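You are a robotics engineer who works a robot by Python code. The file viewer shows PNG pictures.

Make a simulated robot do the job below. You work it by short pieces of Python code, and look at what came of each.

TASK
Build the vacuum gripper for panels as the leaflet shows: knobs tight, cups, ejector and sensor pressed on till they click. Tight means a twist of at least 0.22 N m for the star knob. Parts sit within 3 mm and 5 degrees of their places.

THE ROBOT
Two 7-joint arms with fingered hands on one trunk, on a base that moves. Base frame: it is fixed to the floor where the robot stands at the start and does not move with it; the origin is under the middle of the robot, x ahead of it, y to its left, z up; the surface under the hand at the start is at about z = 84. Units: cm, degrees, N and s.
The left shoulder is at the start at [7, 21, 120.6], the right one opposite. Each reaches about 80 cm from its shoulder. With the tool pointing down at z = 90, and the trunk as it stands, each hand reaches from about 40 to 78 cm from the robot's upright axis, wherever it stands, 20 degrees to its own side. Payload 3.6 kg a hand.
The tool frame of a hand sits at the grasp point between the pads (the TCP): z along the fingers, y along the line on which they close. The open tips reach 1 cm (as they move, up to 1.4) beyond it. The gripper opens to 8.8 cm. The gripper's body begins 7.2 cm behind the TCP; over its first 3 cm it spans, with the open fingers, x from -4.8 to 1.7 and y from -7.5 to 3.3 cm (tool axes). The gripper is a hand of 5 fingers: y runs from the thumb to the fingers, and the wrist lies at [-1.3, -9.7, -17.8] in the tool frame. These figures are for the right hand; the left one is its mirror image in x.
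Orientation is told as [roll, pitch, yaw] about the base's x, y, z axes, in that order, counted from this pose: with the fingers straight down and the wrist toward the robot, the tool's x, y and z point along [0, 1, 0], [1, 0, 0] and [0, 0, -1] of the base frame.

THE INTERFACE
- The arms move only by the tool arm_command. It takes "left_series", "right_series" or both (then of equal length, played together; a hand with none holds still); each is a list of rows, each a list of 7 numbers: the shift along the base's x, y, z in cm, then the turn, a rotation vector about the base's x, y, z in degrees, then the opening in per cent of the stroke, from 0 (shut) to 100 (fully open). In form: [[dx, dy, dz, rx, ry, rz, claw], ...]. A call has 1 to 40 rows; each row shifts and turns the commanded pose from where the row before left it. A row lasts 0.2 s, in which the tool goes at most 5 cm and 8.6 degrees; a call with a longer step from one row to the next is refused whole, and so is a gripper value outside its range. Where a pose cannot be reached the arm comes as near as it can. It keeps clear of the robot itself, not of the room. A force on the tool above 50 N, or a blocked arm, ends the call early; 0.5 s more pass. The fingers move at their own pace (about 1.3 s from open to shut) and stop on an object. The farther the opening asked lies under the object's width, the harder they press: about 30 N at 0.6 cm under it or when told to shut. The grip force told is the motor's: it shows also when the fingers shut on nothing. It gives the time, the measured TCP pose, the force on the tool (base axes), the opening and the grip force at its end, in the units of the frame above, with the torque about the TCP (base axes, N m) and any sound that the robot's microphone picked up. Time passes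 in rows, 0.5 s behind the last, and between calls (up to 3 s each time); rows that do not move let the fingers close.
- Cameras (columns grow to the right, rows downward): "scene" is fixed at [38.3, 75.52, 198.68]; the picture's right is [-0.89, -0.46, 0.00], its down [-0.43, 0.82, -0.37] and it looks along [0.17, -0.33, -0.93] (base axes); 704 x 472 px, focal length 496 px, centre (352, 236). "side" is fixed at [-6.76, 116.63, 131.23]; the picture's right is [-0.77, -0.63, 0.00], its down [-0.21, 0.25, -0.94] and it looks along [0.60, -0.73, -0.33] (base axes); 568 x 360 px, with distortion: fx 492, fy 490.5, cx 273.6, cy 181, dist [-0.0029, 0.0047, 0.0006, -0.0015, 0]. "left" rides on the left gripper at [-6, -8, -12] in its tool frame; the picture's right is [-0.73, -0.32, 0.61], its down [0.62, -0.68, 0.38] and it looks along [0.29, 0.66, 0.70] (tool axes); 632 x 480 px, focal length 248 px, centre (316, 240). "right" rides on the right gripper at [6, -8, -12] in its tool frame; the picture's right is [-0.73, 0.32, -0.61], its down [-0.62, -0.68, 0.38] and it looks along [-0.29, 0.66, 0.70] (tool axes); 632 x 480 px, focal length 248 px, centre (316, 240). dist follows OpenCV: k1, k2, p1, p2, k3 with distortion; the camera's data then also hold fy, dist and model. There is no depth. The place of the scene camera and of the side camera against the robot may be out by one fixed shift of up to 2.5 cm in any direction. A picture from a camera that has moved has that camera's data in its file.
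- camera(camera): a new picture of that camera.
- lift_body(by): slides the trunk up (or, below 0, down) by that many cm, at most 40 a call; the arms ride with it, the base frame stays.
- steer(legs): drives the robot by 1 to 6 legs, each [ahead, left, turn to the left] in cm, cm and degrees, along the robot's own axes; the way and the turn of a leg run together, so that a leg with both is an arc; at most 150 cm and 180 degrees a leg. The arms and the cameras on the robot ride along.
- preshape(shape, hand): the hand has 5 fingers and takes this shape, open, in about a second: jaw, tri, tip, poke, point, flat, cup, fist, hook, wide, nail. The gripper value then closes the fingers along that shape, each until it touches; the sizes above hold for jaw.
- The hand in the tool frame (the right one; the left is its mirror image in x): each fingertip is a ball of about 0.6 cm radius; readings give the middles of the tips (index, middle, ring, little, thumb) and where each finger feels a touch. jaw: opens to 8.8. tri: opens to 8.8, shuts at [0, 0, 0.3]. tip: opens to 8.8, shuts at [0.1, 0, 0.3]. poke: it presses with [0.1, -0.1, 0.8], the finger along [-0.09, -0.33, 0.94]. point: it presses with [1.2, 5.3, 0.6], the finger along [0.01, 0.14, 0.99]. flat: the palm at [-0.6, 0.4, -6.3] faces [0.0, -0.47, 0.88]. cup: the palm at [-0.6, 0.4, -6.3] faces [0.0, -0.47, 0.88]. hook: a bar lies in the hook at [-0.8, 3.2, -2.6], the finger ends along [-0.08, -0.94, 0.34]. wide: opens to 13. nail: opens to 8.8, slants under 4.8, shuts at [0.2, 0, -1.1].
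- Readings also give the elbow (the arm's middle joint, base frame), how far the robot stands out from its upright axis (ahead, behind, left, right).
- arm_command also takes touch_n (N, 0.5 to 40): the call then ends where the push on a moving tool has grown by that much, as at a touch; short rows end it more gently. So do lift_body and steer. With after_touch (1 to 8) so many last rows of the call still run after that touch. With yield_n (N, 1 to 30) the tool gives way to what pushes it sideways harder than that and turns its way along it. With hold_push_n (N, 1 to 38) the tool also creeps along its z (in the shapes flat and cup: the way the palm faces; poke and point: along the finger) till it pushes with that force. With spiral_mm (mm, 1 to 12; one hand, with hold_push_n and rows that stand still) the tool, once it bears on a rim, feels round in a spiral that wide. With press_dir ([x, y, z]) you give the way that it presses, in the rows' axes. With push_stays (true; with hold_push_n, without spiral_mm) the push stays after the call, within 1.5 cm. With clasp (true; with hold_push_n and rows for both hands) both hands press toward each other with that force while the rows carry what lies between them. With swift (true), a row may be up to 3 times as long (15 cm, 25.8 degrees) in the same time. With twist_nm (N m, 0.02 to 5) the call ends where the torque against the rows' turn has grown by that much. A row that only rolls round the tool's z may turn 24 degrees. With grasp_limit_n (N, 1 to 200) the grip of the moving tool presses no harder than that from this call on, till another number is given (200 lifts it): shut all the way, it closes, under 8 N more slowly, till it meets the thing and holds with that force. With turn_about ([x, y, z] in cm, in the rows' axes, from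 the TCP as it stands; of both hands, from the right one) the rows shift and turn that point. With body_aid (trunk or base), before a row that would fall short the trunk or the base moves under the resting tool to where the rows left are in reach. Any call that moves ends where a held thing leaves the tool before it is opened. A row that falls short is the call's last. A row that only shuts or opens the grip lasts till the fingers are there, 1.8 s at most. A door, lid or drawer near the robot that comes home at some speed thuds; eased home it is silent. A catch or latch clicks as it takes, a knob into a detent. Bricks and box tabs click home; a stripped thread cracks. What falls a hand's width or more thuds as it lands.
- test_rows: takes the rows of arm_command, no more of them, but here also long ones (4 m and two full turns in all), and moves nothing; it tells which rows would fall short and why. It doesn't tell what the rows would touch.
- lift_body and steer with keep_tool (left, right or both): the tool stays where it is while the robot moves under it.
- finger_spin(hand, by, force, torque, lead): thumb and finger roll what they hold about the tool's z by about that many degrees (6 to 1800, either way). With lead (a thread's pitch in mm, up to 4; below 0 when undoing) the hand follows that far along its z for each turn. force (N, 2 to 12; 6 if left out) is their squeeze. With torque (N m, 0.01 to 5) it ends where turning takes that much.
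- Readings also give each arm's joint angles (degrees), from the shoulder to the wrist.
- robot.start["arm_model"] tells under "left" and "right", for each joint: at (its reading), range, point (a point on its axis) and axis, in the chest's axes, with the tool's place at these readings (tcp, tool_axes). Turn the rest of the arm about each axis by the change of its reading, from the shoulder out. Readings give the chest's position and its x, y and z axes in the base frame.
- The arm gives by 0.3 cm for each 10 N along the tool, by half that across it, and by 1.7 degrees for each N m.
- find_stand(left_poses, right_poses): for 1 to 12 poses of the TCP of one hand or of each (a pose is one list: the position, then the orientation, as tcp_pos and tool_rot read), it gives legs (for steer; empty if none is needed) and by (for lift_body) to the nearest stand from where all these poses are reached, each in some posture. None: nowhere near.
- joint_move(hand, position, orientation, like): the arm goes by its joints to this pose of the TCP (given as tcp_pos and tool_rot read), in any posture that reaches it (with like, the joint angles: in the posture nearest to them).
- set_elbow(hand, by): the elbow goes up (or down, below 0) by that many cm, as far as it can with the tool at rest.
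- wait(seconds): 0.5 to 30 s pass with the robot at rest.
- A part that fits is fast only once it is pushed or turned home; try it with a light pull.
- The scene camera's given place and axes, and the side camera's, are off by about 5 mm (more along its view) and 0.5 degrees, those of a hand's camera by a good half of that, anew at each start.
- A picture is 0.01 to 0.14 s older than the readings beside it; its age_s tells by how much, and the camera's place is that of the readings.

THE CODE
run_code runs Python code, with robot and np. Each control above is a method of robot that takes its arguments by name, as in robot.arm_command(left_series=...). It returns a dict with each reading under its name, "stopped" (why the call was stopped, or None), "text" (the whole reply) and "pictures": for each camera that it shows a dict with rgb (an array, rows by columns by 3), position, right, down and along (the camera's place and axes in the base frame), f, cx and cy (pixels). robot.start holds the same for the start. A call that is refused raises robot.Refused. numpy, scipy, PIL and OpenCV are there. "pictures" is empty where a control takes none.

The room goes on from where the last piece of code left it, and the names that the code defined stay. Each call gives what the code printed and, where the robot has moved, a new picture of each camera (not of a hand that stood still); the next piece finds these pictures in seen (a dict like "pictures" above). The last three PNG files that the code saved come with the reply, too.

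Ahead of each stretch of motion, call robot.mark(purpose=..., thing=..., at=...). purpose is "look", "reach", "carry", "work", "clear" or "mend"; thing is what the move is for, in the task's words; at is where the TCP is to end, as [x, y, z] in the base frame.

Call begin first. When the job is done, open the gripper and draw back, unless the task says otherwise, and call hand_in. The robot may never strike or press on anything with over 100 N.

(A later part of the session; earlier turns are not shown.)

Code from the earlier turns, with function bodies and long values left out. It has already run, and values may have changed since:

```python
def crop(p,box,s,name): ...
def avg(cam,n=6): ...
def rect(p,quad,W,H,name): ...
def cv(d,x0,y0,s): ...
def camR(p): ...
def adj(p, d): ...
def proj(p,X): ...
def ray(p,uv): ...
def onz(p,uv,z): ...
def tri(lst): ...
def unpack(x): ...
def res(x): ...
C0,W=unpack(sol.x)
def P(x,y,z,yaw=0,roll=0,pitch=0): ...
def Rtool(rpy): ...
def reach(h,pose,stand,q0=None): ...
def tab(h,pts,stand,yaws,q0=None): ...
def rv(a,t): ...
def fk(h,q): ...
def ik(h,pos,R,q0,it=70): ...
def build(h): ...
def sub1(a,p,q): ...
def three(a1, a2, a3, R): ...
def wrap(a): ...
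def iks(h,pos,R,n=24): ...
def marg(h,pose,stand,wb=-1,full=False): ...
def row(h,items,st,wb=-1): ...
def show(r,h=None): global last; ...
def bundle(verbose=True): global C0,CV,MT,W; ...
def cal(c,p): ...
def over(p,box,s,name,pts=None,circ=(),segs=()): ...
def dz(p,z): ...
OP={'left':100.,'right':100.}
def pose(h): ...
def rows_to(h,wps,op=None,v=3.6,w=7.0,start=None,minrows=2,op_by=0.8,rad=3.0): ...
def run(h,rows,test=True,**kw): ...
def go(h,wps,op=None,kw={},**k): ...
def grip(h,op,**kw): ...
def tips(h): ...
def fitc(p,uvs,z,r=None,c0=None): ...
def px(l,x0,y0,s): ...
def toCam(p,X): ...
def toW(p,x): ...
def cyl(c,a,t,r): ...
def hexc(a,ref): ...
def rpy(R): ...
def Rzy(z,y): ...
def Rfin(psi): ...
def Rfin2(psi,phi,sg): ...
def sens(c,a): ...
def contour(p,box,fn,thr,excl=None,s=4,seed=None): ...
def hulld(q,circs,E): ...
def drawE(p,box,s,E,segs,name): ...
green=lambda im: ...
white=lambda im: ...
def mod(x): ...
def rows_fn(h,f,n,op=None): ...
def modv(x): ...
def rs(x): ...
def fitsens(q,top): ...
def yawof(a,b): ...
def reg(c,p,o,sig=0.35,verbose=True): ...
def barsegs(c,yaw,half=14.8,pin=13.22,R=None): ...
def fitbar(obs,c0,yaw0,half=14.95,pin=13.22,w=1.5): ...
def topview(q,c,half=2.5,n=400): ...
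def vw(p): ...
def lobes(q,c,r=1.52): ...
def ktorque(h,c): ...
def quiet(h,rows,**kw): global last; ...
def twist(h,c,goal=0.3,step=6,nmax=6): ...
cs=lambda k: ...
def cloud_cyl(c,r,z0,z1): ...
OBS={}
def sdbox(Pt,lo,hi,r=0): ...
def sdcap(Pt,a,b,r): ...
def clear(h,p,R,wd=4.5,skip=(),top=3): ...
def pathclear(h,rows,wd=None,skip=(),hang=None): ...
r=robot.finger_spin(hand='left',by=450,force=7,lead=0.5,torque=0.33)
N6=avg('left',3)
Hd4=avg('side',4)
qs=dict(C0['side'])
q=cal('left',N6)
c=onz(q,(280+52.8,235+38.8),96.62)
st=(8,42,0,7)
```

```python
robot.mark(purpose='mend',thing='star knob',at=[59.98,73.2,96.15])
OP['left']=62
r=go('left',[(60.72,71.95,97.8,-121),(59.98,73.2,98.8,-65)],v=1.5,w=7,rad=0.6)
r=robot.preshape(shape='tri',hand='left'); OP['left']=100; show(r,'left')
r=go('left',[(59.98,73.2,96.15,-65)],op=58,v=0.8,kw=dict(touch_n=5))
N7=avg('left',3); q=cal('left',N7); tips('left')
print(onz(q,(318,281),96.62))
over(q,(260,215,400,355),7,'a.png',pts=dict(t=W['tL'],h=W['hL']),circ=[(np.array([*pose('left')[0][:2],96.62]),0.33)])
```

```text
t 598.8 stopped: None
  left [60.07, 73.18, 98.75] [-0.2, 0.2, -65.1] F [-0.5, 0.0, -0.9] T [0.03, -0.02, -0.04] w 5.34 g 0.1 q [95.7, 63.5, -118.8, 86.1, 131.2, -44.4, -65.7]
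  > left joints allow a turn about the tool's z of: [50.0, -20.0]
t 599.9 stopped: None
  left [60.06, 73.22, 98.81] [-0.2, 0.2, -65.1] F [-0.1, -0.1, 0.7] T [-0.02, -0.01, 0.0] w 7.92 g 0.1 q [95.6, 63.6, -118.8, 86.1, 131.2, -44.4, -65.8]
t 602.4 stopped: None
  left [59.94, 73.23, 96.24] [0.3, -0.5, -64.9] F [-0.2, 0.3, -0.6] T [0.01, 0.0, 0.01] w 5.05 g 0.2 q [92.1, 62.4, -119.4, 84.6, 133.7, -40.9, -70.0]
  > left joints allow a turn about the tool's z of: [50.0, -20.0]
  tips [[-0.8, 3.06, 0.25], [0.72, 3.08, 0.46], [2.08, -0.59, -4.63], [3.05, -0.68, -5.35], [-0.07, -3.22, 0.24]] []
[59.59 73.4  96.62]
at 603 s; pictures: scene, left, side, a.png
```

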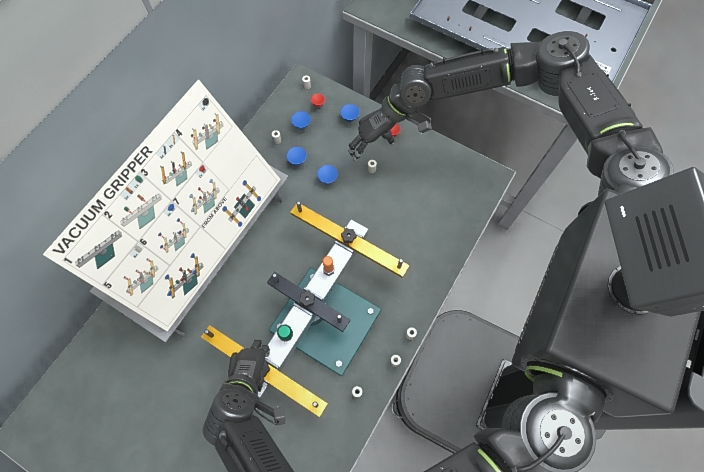

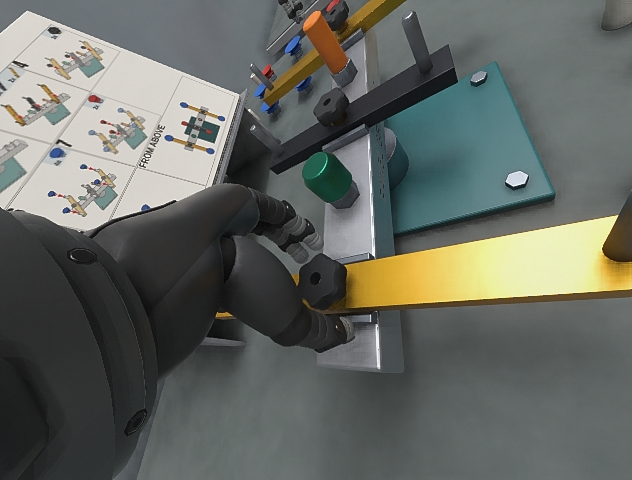

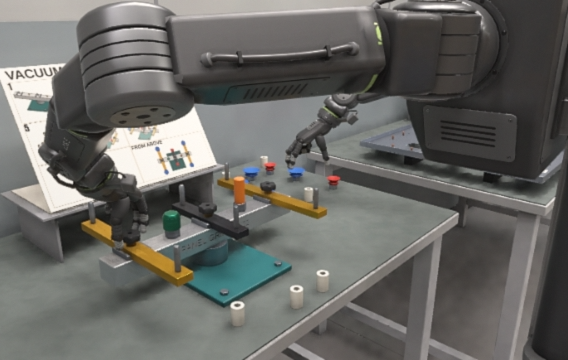

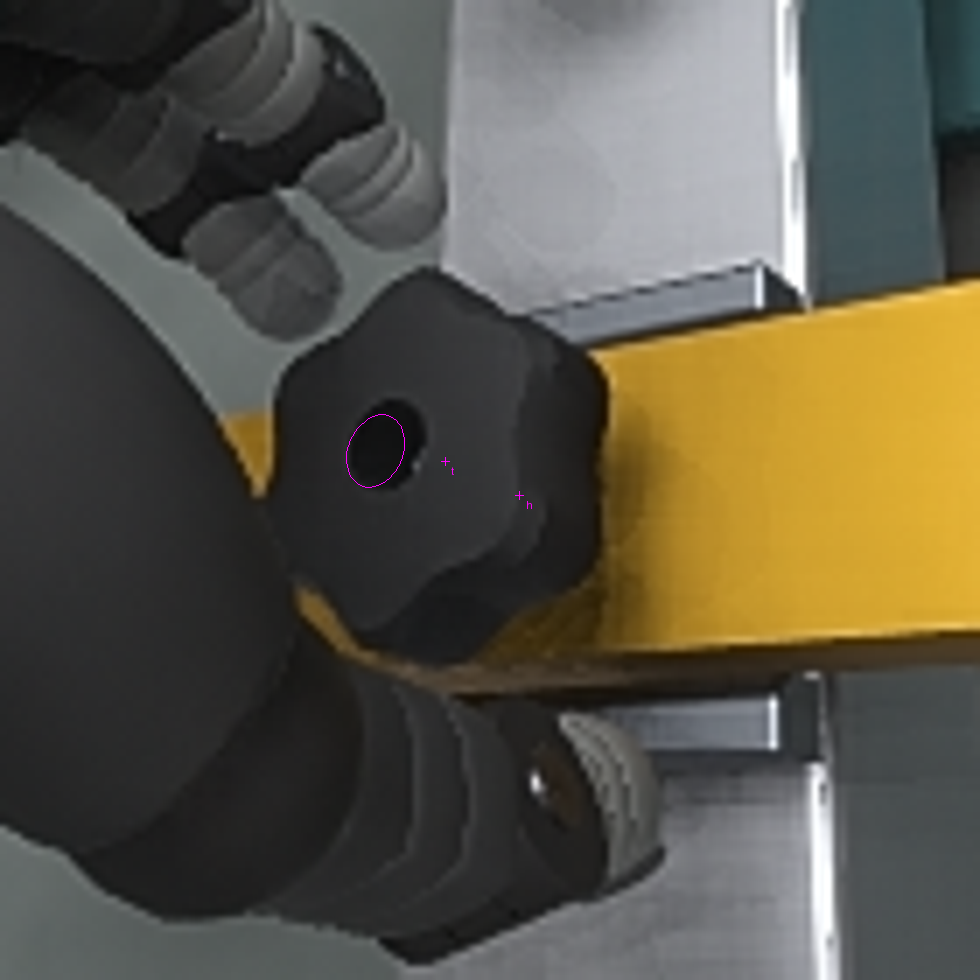

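```python
robot.mark(purpose='work',thing='star knob',at=[59.94,73.2,96.2])
r=grip('left',0,grasp_limit_n=14); tips('left')
twist('left',np.array([59.92,73.15,96.2]),goal=0.28,step=5,nmax=6)
N8=avg('left',2); crop(N8,(260,215,400,355),7,'a.png')
```

```text
t 605.7 stopped: None
  left [59.91, 73.11, 96.16] [0.2, -0.3, -65.1] F [0.3, -2.1, 0.2] T [-0.01, 0.02, 0.0] w 2.57 g 14.0 q [92.1, 62.4, -119.4, 84.6, 133.7, -40.9, -69.9]
  > left joints allow a turn about the tool's z of: [50.0, -20.0]
  tips [[-0.67, 1.96, 0.3], [0.81, 2.03, 0.47], [2.08, -0.62, -4.84], [2.91, -0.68, -5.41], [-0.04, -1.99, 0.32]] [('left_touch', [[-0.58, 1.57, 0.46], [0.7, 1.58, 0.39], None, None, [0.05, -1.56, 0.36]])]
yaw -69.8 pos [59.96, 73.13, 96.19] T 0.089 [-0.04, -0.01, 0.09] F [2.2, -3.0, 0.3] g 13.8 tips [-0.65, 2.0, 0.42] [0.81, 1.86, 0.44] [-0.16, -2.06, 0.3] []
yaw -74.5 pos [59.94, 73.11, 96.16] T 0.191 [-0.05, -0.03, 0.19] F [4.5, -3.1, -1.1] g 13.5 tips [-0.65, 2.0, 0.42] [0.81, 1.86, 0.44] [-0.06, -1.93, 0.19] []
yaw -79.2 pos [59.95, 73.11, 96.13] T 0.201 [-0.03, -0.04, 0.2] F [4.5, -2.6, 0.9] g 13.7 tips [-0.88, 1.84, 0.43] [0.82, 1.76, 0.44] [-0.06, -1.93, 0.19] []
yaw -84.2 pos [60.08, 73.17, 96.11] T 0.245 [-0.01, -0.02, 0.25] F [4.6, -2.8, -0.1] g 14.0 tips [-0.88, 1.84, 0.43] [0.82, 1.76, 0.44] [-0.06, -1.93, 0.19] []
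yaw -89.3 pos [60.06, 73.13, 96.11] T 0.285 [-0.03, -0.02, 0.29] F [4.8, -4.0, 0.1] g 14.0 tips [-0.75, 1.99, 0.36] [0.93, 1.75, 0.41] [-0.26, -1.98, 0.17] []
at 613 s; pictures: scene, left, side, a.png
```

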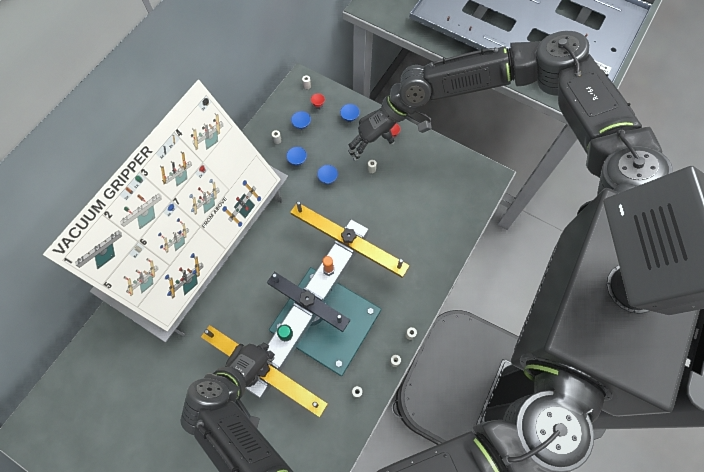

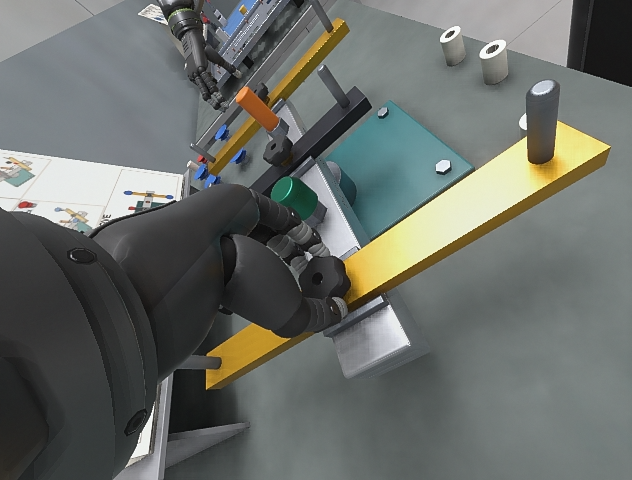

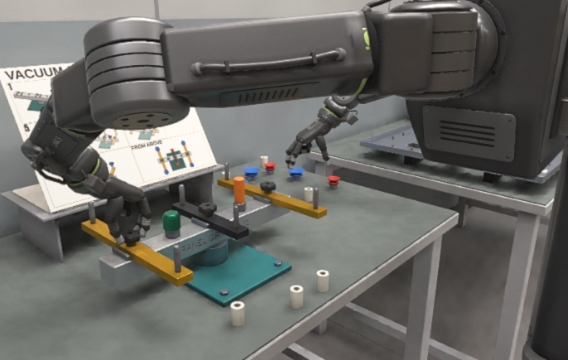

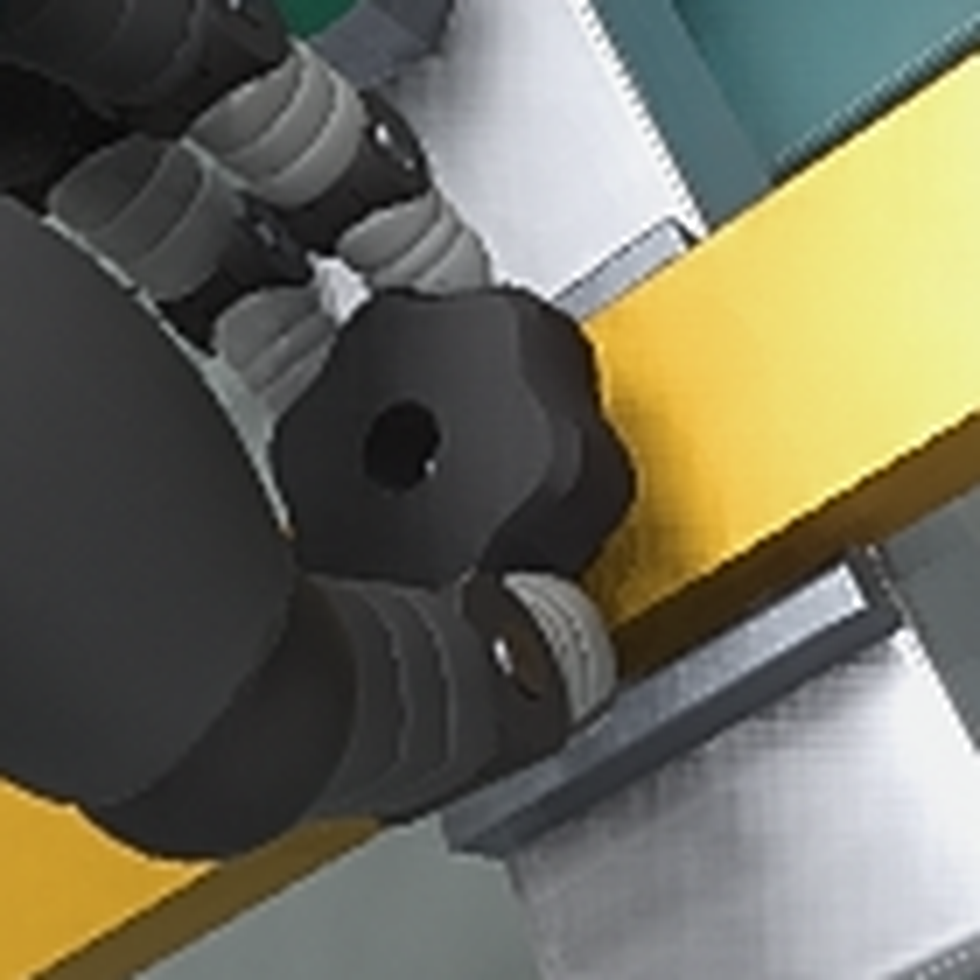

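```python
r=robot.wait(seconds=1.0); last=r; print(ktorque('left',np.array([59.92,73.15,96.2])), r['left_ft_torque'], r.get('left_mean force'))
def pinov(q,box,s,name,keys=('Ln','Mn','Lf','Mf','Rn','Rf'),sl=()):
    circ=[];pts={}
    for k in keys:
        if (W[k]-q['position'])@q['along']>3:
            circ+=[(W[k]-[0,0,.35],.45),(np.r_[W[k][:2],94.4],.45)]; pts[k]=W[k]
    for k in sl: circ+=[(SL[k],1.1),(SL[k],.5)]; pts[k]=SL[k]
    over(q,box,s,name,pts=pts,circ=circ)
print({k:W[k] for k in W})
SL=dict(s1=np.array([92.1,0,87.37]),s2=np.array([90.3,19.4,87.37]),s3=np.array([63.6,15.5,87.37]),s4=np.array([35.95,50.2,87.37]),s5=np.array([36.48,57.4,87.37]),s6=np.array([40.9,67.4,87.37]))
pinov(cal('left',N8),(290,0,620,200),4.5,'a.png',sl=('s4','s5','s6'))
pinov(cal('left',N6),(230,30,500,190),5,'b.png',sl=('s4','s5','s6'))
pinov(cal('left',N7),(230,0,500,190),5,'c.png',sl=('s4','s5','s6'))
```

```text
0.32694000000000023 [-0.01, -0.02, 0.33] [3.96, -2.93, 0.05]
{'Af': array([64.38, 23.45, 89.55]), 'Ah': array([51.27, 25.19, 85.41]), 'An': array([38.2 , 26.87, 89.59]), 'Bf': array([66.12,  9.71, 89.55]), 'Bh': array([52.98, 10.83, 85.41]), 'Bn': array([39.82, 11.96, 89.57]), 'Cf': array([51.9 ,  1.69, 89.55]), 'Ch': array([43.78,  2.46, 85.4 ]), 'Cn': array([35.59,  3.31, 89.54]), 'b1': array([76.12,  3.96, 87.15]), 'b2': array([86.69, 12.21, 87.12]), 'b3': array([82.09, 22.43, 87.13]), 'b4': array([72.32, 23.43, 87.14]), 'bo1': array([46.52, 49.83, 85.76]), 'bo2': array([47.37, 63.81, 85.74]), 'cLf': array([62.48, 77.79, 92.89]), 'cLn': array([57.9 , 77.94, 92.91]), 'cRf': array([59.88, 34.13, 92.92]), 'cRn': array([55.3 , 34.43, 92.87]), 'gr': array([36.28, 43.  , 88.5 ]), 'k1': array([74.87, 13.54, 86.2 ]), 'k2': array([48.09, 19.01, 86.2 ]), 'k3': array([37.23,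 33.57, 86.2 ]), 'nL': array([59.46, 64.52, 94.29]), 'nR': array([58.39, 47.55, 94.28]), 'og': array([38.11, 62.33, 91.02]), 'r1': array([85.87,  4.45, 87.14]), 'r2': array([63.46,  3.33, 87.14]), 's1': array([92.05,  0.04, 87.38]), 's2': array([90.25, 19.4 , 87.39]), 's3': array([63.57, 15.46, 87.38]), 's4': array([35.92, 50.22, 87.37]), 's5': array([36.48, 57.4 , 87.37]), 's6': array([40.9 , 67.34, 87.38]), 'tL': array([59.89, 73.06, 95.63]), 'tM': array([58.94, 56.06, 95.65]), 'tR': array([57.86, 39.15, 95.63]), 'tab': array([29.61, -2.51, 83.17]), 'bL': array([59.9 , 73.07, 92.95]), 'bM': array([58.95, 56.06, 92.95]), 'bR': array([57.87, 39.15, 92.95]), 'hL': array([59.89, 73.06, 94.4 ]), 'hM': array([58.94, 56.06, 94.4 ]), 'hR': array([57.86, 39.15, 94.4 ]), 'Lf': array([73.09, 72.27, 98.54]), 'Ln': array([46.7 , 73.85, 98.54]), 'Mf': array([67.13, 55.57, 98.54]), 'Mn': array([50.76, 56.55, 98.54]), 'Rf': array([71.06, 38.36, 98.54]), 'Rn': array([44.66, 39.94, 98.54])}
at 616 s; pictures: scene, side, a.png, b.png, c.png
```

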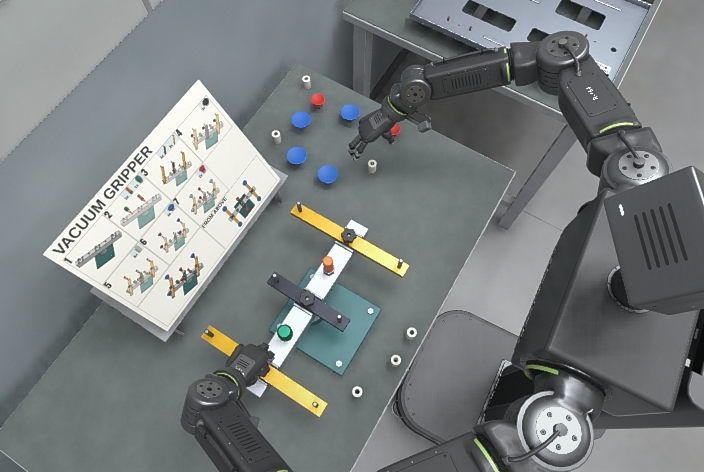

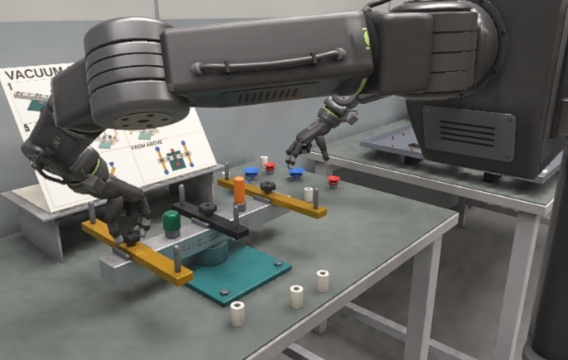

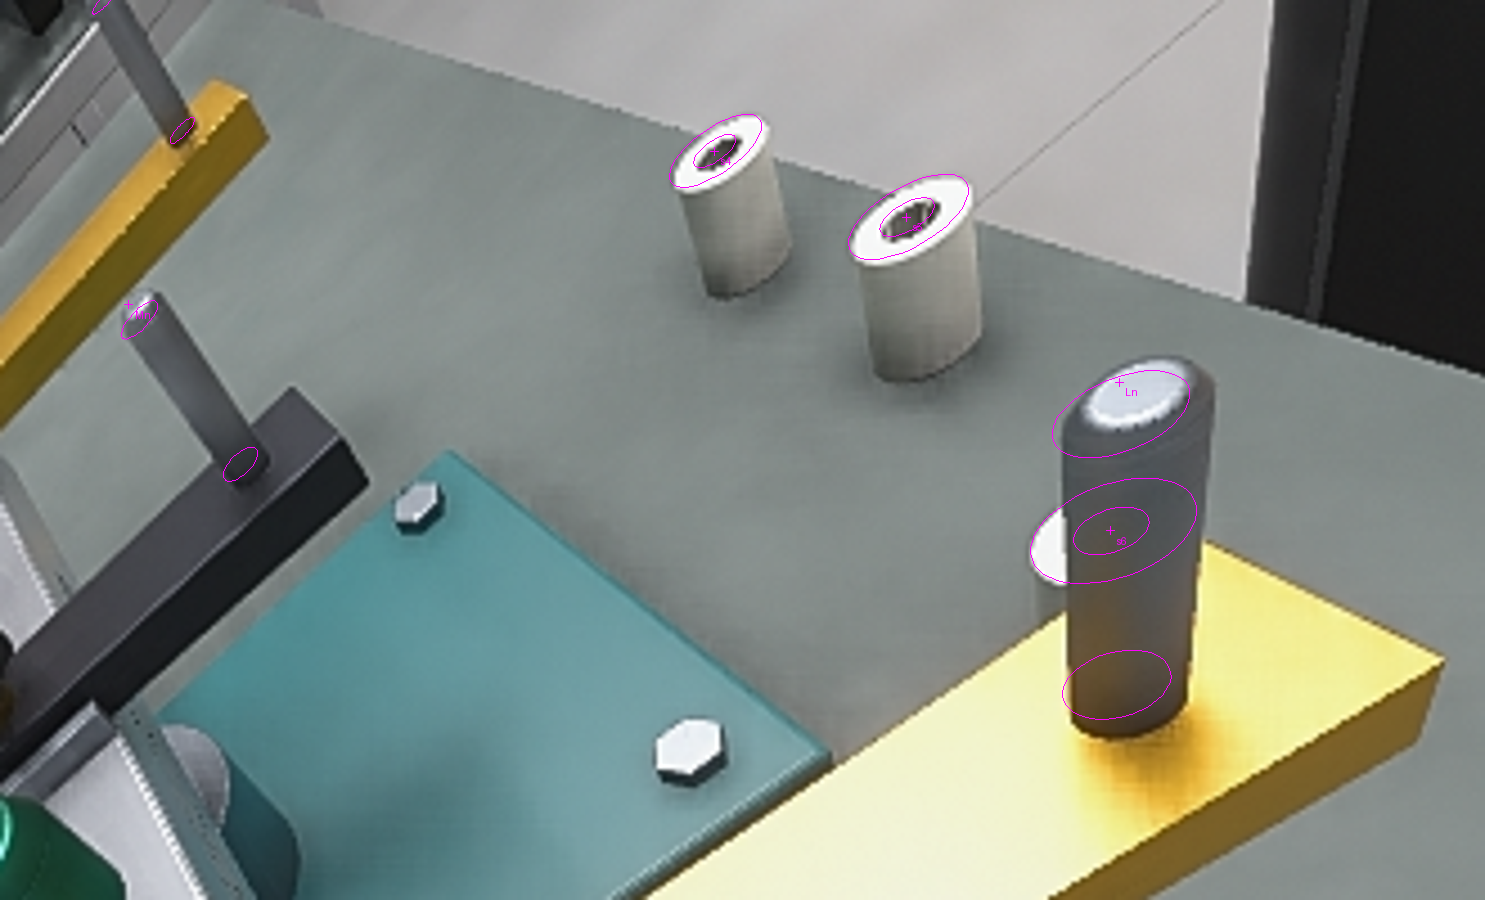

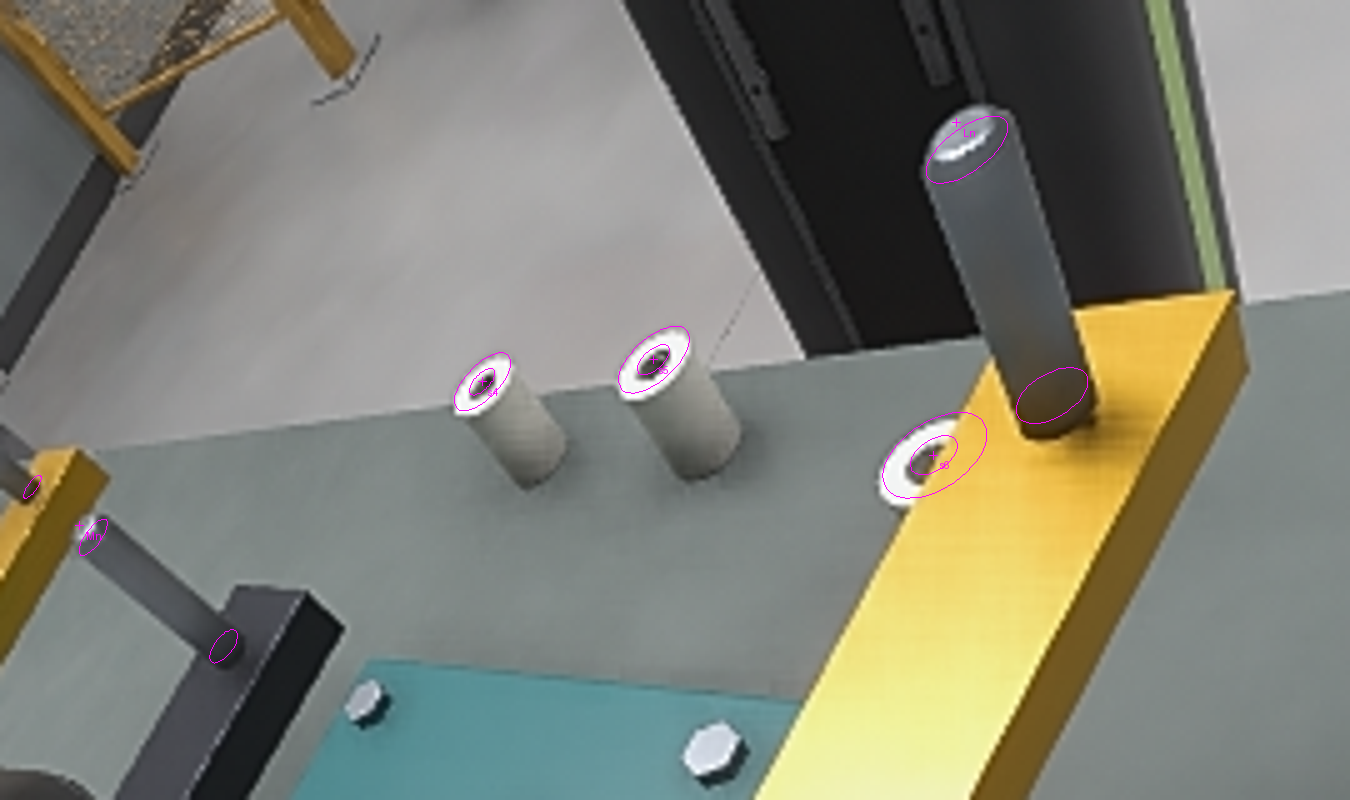

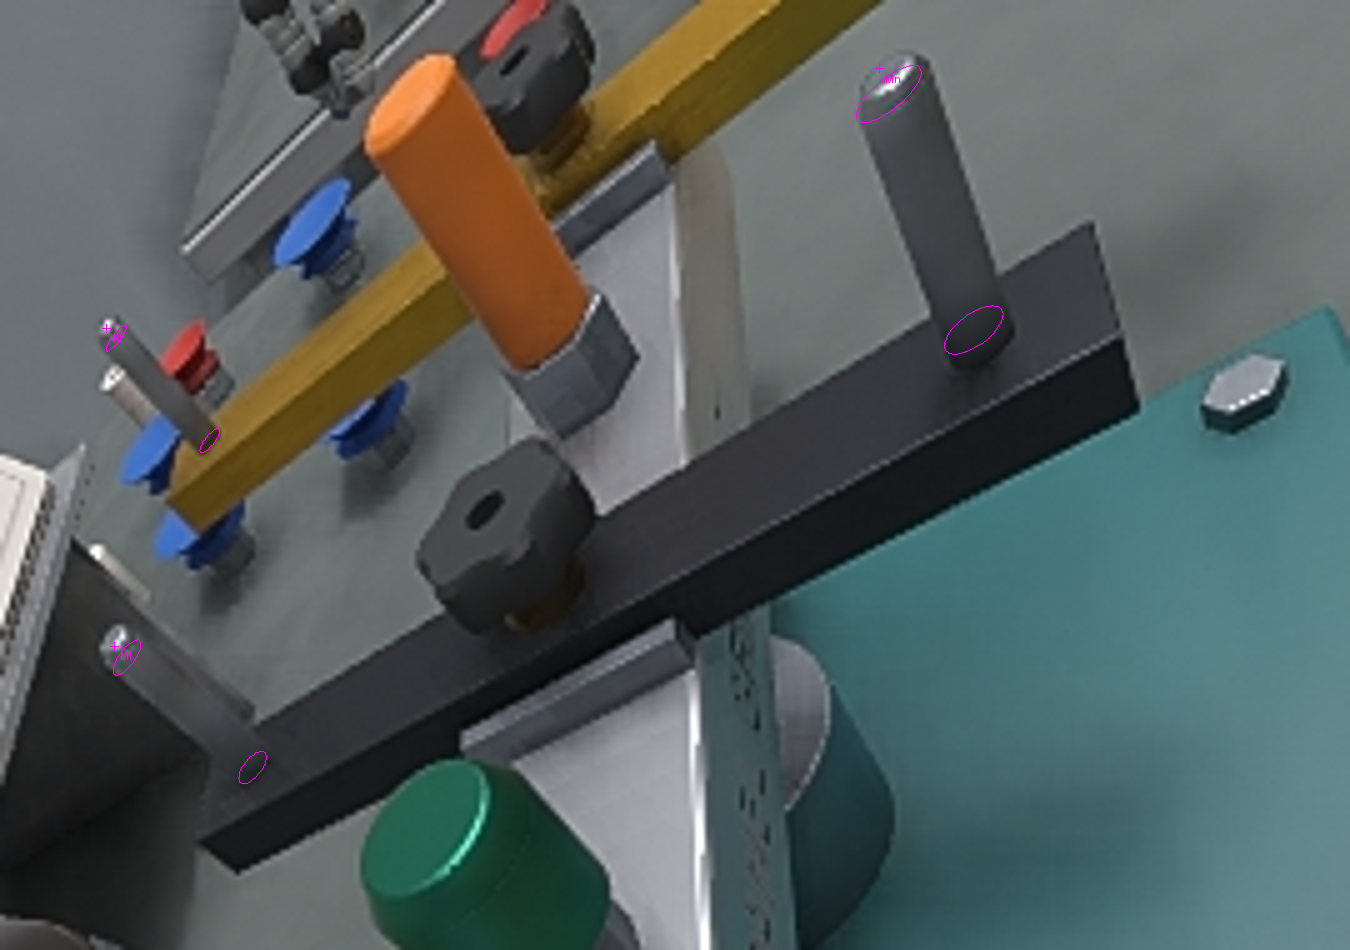

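```python
q8,q6,q7=cal('left',N8),cal('left',N6),cal('left',N7)
print(tri([(q8,(290+1137/4.5,396/4.5)),(q6,(230+963/5,30+136/5))]))
print('Ln',onz(q8,(290+1137/4.5,396/4.5),98.54),onz(q6,(230+963/5,30+136/5),98.54),onz(q8,(290+1130/4.5,700/4.5),94.4),onz(q6,(230+1058/5,30+410/5),94.4))
print('Mn',tri([(q7,(230+890/5,76/5)),(q8,(290+140/4.5,304/4.5)),(q6,(230+86/5,30+528/5))]),onz(q7,(230+890/5,76/5),98.54),onz(q7,(230+980/5,341/5),94.4))
ys=list(range(-130,11,10))
for n,p in [('s4',(35.92,50.22,86.3)),('s5',(36.48,57.4,86.3)),('s6',(40.9,67.34,86.3)),('Mn',(50.76,56.55,97)),('Mn+',(50.76,56.55,103)),('Ln',(46.7,73.9,97)),('Ln+',(46.7,73.9,103)),('Lf',(73.1,72.3,97)),('Lf+',(73.1,72.3,103)),('Mf',(67.1,55.6,97))]:
    print(n,[(y,int(marg('left',P(*p,y),st)),clear('left',np.array(p),Rtool([0,0,y]),4.5,skip=(n[:2],'bar'+n[0]),top=1)[0]) for y in ys if marg('left',P(*p,y),st)>0])
ys=list(range(0,141,10))
for n,p in [('s3',(63.57,15.46,86.3)),('Rn',(44.66,39.94,97)),('Rn+',(44.66,39.94,103))]:
    print(n,[(y,int(marg('right',P(*p,y),st)),clear('right',np.array(p),Rtool([0,0,y]),4.5,skip=(n[:2],'bar'+n[0]),top=1)[0]) for y in ys if marg('right',P(*p,y),st)>0])
print(list(OBS))
```

```text
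[46.52 73.79 98.22]
Ln [46.76 74.09 98.54] [46.94 74.02 98.54] [46.77 74.11 94.4 ] [46.96 74.03 94.4 ]
Mn [50.63 56.44 98.35] [50.67 56.92 98.54] [50.72 56.91 94.4 ]
s4 [(-130, 29, (2.9, 's5')), (-120, 27, (2.4, 's5')), (-110, 24, (2.0, 's5')), (-100, 21, (1.8, 's5')), (-90, 18, (1.8, 's5')), (-80, 16, (2.0, 's5')), (-70, 13, (2.2, 's5')), (-60, 11, (2.1, 's5')), (-50, 9, (2.1, 's5')), (-40, 8, (2.3, 's5')), (-30, 8, (2.5, 's5')), (-20, 4, (2.7, 's5'))]
s5 [(-130, 29, (2.1, 's4')), (-120, 27, (2.0, 's4')), (-110, 25, (1.7, 's4')), (-100, 22, (1.7, 's4')), (-90, 19, (1.7, 's4')), (-80, 17, (1.7, 's4')), (-70, 14, (1.9, 's4')), (-60, 12, (2.3, 's4')), (-50, 10, (2.8, 's4')), (-40, 8, (3.4, 's4')), (-30, 7, (4.0, 's4')), (-20, 6, (4.5, 's4')), (-10, 5, (5.0, 's4')), (0, 2, (4.9, 's4'))]
s6 [(-130, 23, (-2.2, 'Ln')), (-120, 29, (-2.5, 'Ln')), (-110, 28, (-2.2, 'Ln')), (-100, 34, (-1.4, 'Ln')), (-90, 33, (-0.8, 'barL')), (-80, 30, (-0.0, 'barL')), (-70, 27, (0.6, 'barL')), (-60, 24, (1.2, 'barL')), (-50, 21, (1.5, 'barL')), (-40, 18, (1.7, 'barL')), (-30, 16, (1.6, 'barL')), (-20, 14, (1.4, 'barL')), (-10, 12, (1.0, 'barL')), (0, 11, (0.4, 'barL')), (10, 10, (-0.2, 'barL'))]
Mn [(-130, 20, (3.7, 'knobM')), (-120, 22, (3.9, 'knobM')), (-110, 29, (4.2, 'knobM')), (-100, 29, (4.1, 'ej')), (-90, 35, (4.0, 'ej')), (-80, 31, (4.1, 'ej')), (-70, 27, (4.0, 'knobM')), (-60, 23, (3.8, 'knobM')), (-50, 20, (3.5, 'knobM')), (-40, 17, (3.1, 'knobM')), (-30, 15, (2.8, 'knobM')), (-20, 13, (2.6, 'knobM')), (-10, 12, (2.6, 'knobM')), (0, 12, (2.6, 'knobM')), (10, 10, (2.6, 'knobM'))]
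Mn+ [(-130, 14, (7.1, 'knobM')), (-120, 21, (7.5, 'knobM')), (-110, 22, (7.8, 'knobM')), (-100, 29, (7.8, 'ej')), (-90, 31, (7.7, 'ej')), (-80, 27, (7.6, 'knobM')), (-70, 23, (7.3, 'knobM')), (-60, 19, (7.0, 'knobM')), (-50, 16, (6.7, 'knobM')), (-40, 13, (6.5, 'knobM')), (-30, 10, (6.4, 'knobM')), (-20, 8, (6.3, 'knobM')), (-10, 7, (6.4, 'knobM')), (0, 7, (6.4, 'knobM')), (10, 8, (6.3, 'knobM'))]
Ln [(-130, 8, (6.4, 'knobL')), (-120, 9, (6.9, 'knobL')), (-110, 14, (7.5, 'knobL')), (-100, 20, (7.9, 'knobL')), (-90, 20, (7.9, 'knobL')), (-80, 26, (7.6, 'knobL')), (-70, 32, (7.1, 'knobL')), (-60, 28, (6.6, 'knobL')), (-50, 24, (6.3, 'knobL')), (-40, 21, (6.3, 'knobL')), (-30, 17, (6.5, 'knobL')), (-20, 14, (6.9, 'knobL')), (-10, 11, (7.2, 'knobL')), (0, 9, (7.2, 'knobL')), (10, 7, (7.2, 'knobL'))]
Ln+ [(-130, 0, (10.9, 'knobL')), (-120, 5, (11.3, 'knobL')), (-110, 6, (11.8, 'knobL')), (-100, 11, (12.1, 'knobL')), (-90, 17, (11.8, 'knobL')), (-80, 16, (11.4, 'knobL')), (-70, 22, (11.0, 'knobL')), (-60, 24, (10.6, 'knobL')), (-50, 20, (10.3, 'knobL')), (-40, 17, (10.0, 'knobL')), (-30, 13, (9.9, 'knobL')), (-20, 10, (9.8, 'knobL')), (-10, 7, (9.8, 'knobL')), (0, 4, (9.8, 'knobL')), (10, 3, (9.8, 'knobL'))]
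Lf [(-60, 21, (4.4, 'leaflet')), (-50, 30, (4.3, 'leaflet')), (-40, 38, (4.3, 'leaflet')), (-30, 44, (4.4, 'leaflet')), (-20, 43, (4.3, 'leaflet')), (-10, 42, (4.3, 'leaflet')), (0, 41, (4.4, 'leaflet')), (10, 36, (4.3, 'leaflet'))]
Lf+ [(-70, 7, (7.8, 'leaflet')), (-60, 18, (7.4, 'leaflet')), (-50, 28, (7.2, 'leaflet')), (-40, 36, (7.2, 'leaflet')), (-30, 36, (7.4, 'leaflet')), (-20, 38, (7.7, 'leaflet')), (-10, 37, (7.9, 'leaflet')), (0, 33, (7.9, 'leaflet')), (10, 32, (7.8, 'leaflet'))]
Mf [(-110, 6, (4.7, 'knobM')), (-100, 14, (5.2, 'knobM')), (-90, 22, (5.7, 'knobM')), (-80, 30, (5.5, 'beam')), (-70, 38, (5.0, 'knobM')), (-60, 39, (4.5, 'knobM')), (-50, 42, (4.0, 'knobM')), (-40, 42, (3.5, 'knobM')), (-30, 40, (3.1, 'knobM')), (-20, 35, (2.8, 'knobM')), (-10, 33, (2.6, 'knobM')), (0, 27, (2.6, 'knobM')), (10, 22, (2.7, 'knobM'))]
s3 [(0, 40, (5.5, 'b4')), (10, 44, (5.1, 'b4')), (20, 49, (4.9, 'b4')), (30, 51, (4.8, 'b4')), (40, 49, (4.6, 'r2')), (50, 50, (4.4, 'r2')), (60, 42, (4.4, 'b4')), (70, 33, (3.9, 'b4')), (80, 28, (3.8, 'b4')), (90, 18, (3.8, 'b4')), (100, 10, (4.1, 'b4'))]
Rn [(0, 9, (7.2, 'knobR')), (10, 10, (7.1, 'knobR')), (20, 10, (6.6, 'knobR')), (30, 10, (6.3, 'knobR')), (40, 10, (6.3, 'knobR')), (50, 12, (6.5, 'knobR')), (60, 14, (6.9, 'knobR')), (70, 17, (7.5, 'knobR')), (80, 20, (7.9, 'knobR')), (90, 24, (7.9, 'knobR')), (100, 27, (7.7, 'knobR')), (110, 31, (7.1, 'knobR')), (120, 34, (6.5, 'knobR')), (130, 28, (6.2, 'knobR')), (140, 27, (6.1, 'knobR'))]
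Rn+ [(0, 8, (9.8, 'knobR')), (10, 6, (9.8, 'knobR')), (20, 5, (9.8, 'knobR')), (30, 5, (10.0, 'knobR')), (40, 6, (10.2, 'knobR')), (50, 7, (10.5, 'knobR')), (60, 10, (10.4, 'ej')), (70, 13, (10.3, 'ej')), (80, 16, (10.4, 'ej')), (90, 20, (10.8, 'ej')), (100, 24, (11.3, 'ej')), (110, 27, (11.4, 'knobR')), (120, 31, (11.0, 'knobR')), (130, 28, (10.6, 'knobR')), (140, 24, (10.3, 'knobR'))]
['barL', 'Lf', 'Ln', 'knobL', 'barM', 'Mf', 'Mn', 'knobM', 'barR', 'Rf', 'Rn', 'knobR', 'beam', 'ej', 'se', 'leaflet', 'wall', 's1', 's2', 's3', 's4', 's5', 's6', 'b1', 'b2', 'b3', 'b4', 'r1', 'r2']
at 616 s; pictures: none, as the robot has not moved
```

```python
robot.mark(purpose='clear',thing='star knob',at=[60.0,73.1,101])
r=grip('left',52,grasp_limit_n=5)
robot.mark(purpose='reach',thing='sleeve',at=[35.92,50.22,86.4])
rows=rows_to('left',[(60.0,73.1,103,-89),(35.92,50.22,103,-105),(35.92,50.22,86.4,-105)],op=50,v=3.2,rad=4)
print(len(rows),pathclear('left',rows,skip=('knobL','barL','s4')))
r=run('left',rows)
A1=avg('left',3)
def slov(h,p,c,name,box=(265,225,385,345),s=8):
    q=cal(h,p); t=pose(h)[0]
    over(q,box,s,name,circ=[(np.r_[t[:2],c],1.1),(np.r_[t[:2],c],.52),(np.r_[t[:2],c-3.37],1.1)]); return q
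q=slov('left',A1,87.37,'a.png'); tips('left')
```

```text
t 619.4 stopped: None
  left [60.03, 73.17, 96.14] [0.1, -0.3, -89.1] F [0.7, 0.4, -0.2] T [0.02, 0.03, 0.01] w 4.59 g 0.1 q [87.6, 55.3, -114.0, 71.2, 139.3, -61.0, -94.3]
  > left joints allow a turn about the tool's z of: [30.0, -50.0]
20 [(1.9, 's5'), (2.7, 'se'), (3.0, 'beam'), (4.3, 'Mn')]
t 624.4 stopped: None
  left [35.88, 50.16, 86.42] [-0.1, 0.0, -106.0] F [-0.1, 0.6, -0.3] T [-0.01, 0.02, -0.01] w 4.44 g 0.1 q [77.1, 45.3, -126.4, 121.7, 77.0, -24.8, -34.3]
  > left joints allow a turn about the tool's z of: [200.0, -90.0]
  tips [[-0.72, 2.89, 0.37], [0.84, 2.88, 0.3], [2.06, -0.57, -4.74], [2.93, -0.76, -5.2], [-0.01, -2.88, 0.3]] []
at 626 s; pictures: scene, left, side, a.png
```

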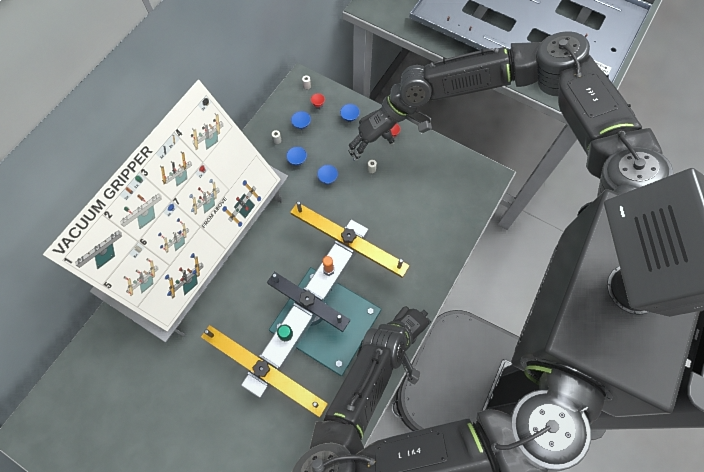

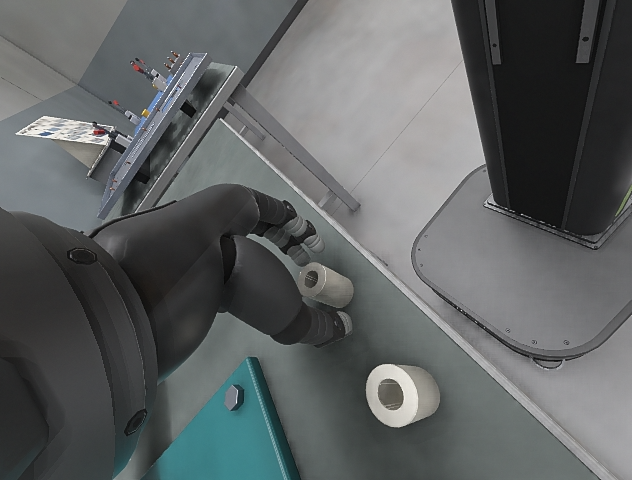

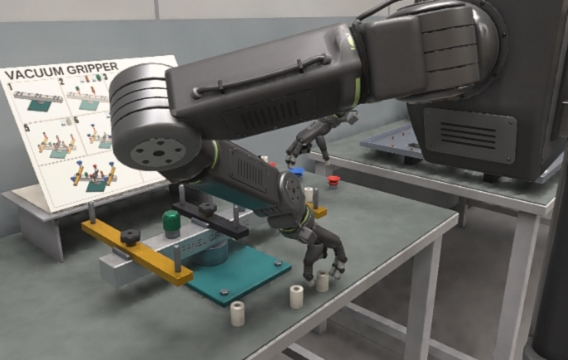

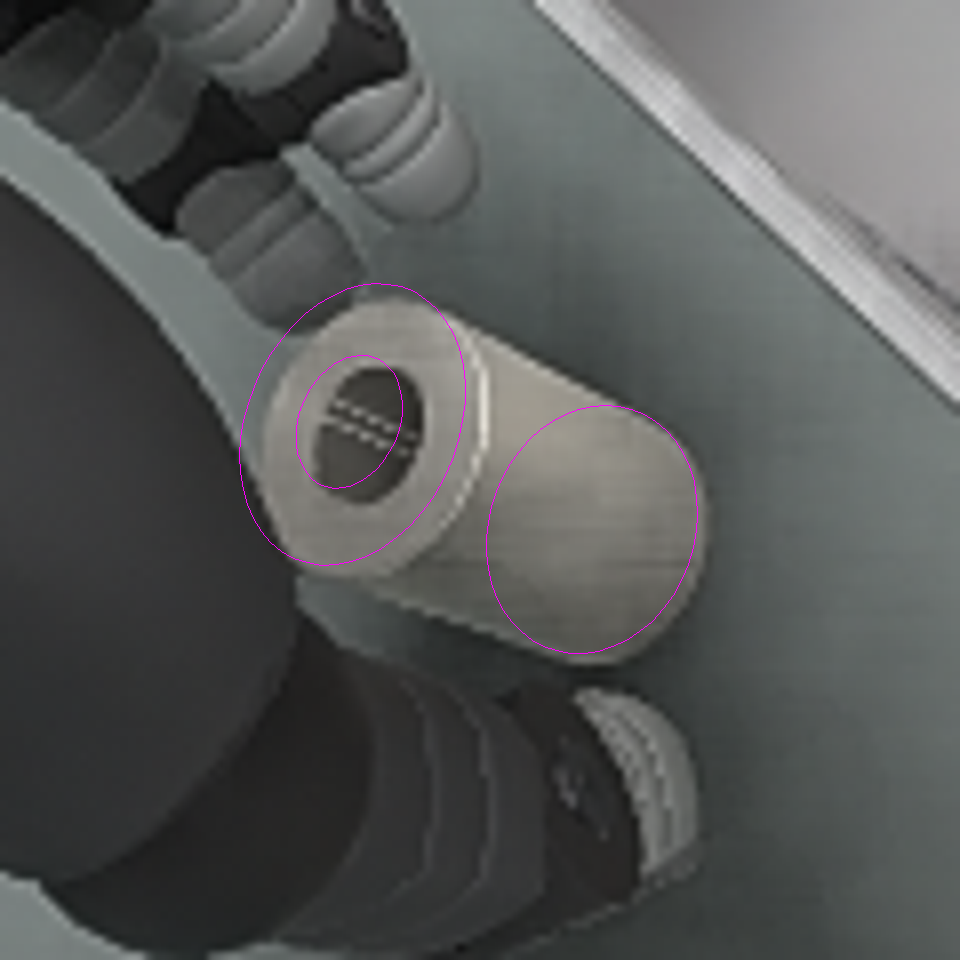

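```python
print(onz(q,(265+369/8,225+436/8),87.3),onz(q,(265+598/8,225+535/8),84.0),pose('left')[0])
r=run('left',[[-0.02,0.07,0,0,0,0,38],[0,0,0,0,0,0,0]],test=False,grasp_limit_n=6); tips('left')
zg=pose('left')[0][2]; A2=avg('left',2); slov('left',A2,87.3,'a.png')
robot.mark(purpose='carry',thing='sleeve',at=[50.7,56.7,96.8])
p=pose('left')[0]
rows=rows_to('left',[(p[0],p[1],103.5,-104),(50.7,56.7,103.5,-92),(50.7,56.7,101.7,-92)],v=3.0,rad=4)
print(len(rows),pathclear('left',rows,skip=('s4',),hang=(2.5,1.1)))
r=run('left',rows)
A3=avg('left',3); S3=avg('side',4)
def hov(h,p,key,hb,name,box=(270,230,410,350),s=8,r_=1.1,ht=3.3,sidep=None,sname='c.png'):
    q=cal(h,p); t=pose(h)[0]; zb=t[2]-hb
    over(q,box,s,name,circ=[(np.r_[t[:2],zb+ht],r_),(np.r_[t[:2],zb+ht],.52),(np.r_[t[:2],zb],r_),(np.r_[t[:2],94.4],.5)],pts={key:np.r_[W[key][:2],94.4]})
    if sidep is not None:
        qs=dict(C0['side']); qs['rgb']=sidep['rgb']; u=proj(qs,W[key]); u=np.ravel(u).astype(int)
        over(qs,(u[0]-22,u[1]-28,u[0]+22,u[1]+26),18,sname,circ=[(np.r_[W[key][:2],zb],r_),(np.r_[W[key][:2],94.4],.5),(W[key],.35)])
    return q
q=hov('left',A3,'Mn',zg-84.0,'b.png',sidep=S3)
```

```text
[35.85 50.36 87.3 ] [35.87 50.29 84.  ] [35.88 50.16 86.42]
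t 629.9 stopped: None
  left [35.68, 50.32, 86.55] [0.0, 0.0, -106.0] F [-0.7, 0.5, 1.2] T [0.02, 0.03, 0.01] w 1.76 g 4.3 q [77.1, 45.5, -126.5, 121.8, 76.9, -24.7, -34.4]
  > left joints allow a turn about the tool's z of: [200.0, -90.0]
  tips [[-0.7, 1.47, 0.27], [0.69, 1.54, 0.29], [2.11, -0.65, -4.74], [3.08, -0.57, -5.37], [-0.04, -1.28, 0.24]] [('left_touch', [[-0.52, 1.06, 0.34], [0.46, 1.18, 0.27], None, None, [0.01, -0.78, 0.26]])]
14 [(0.1, 'held-Mn'), (2.3, 'Mn'), (2.5, 's5'), (4.2, 'held-barM')]
t 634.5 stopped: None
  left [50.84, 56.63, 101.62] [-0.1, 0.1, -91.8] F [-0.2, 0.4, 0.2] T [-0.02, 0.0, 0.01] w 1.56 g 4.5 q [93.7, 57.2, -110.5, 111.8, 115.1, -46.2, -52.7]
  > left joints allow a turn about the tool's z of: [140.0, -30.0]
at 637 s; pictures: scene, left, side, a.png, b.png, c.png
```

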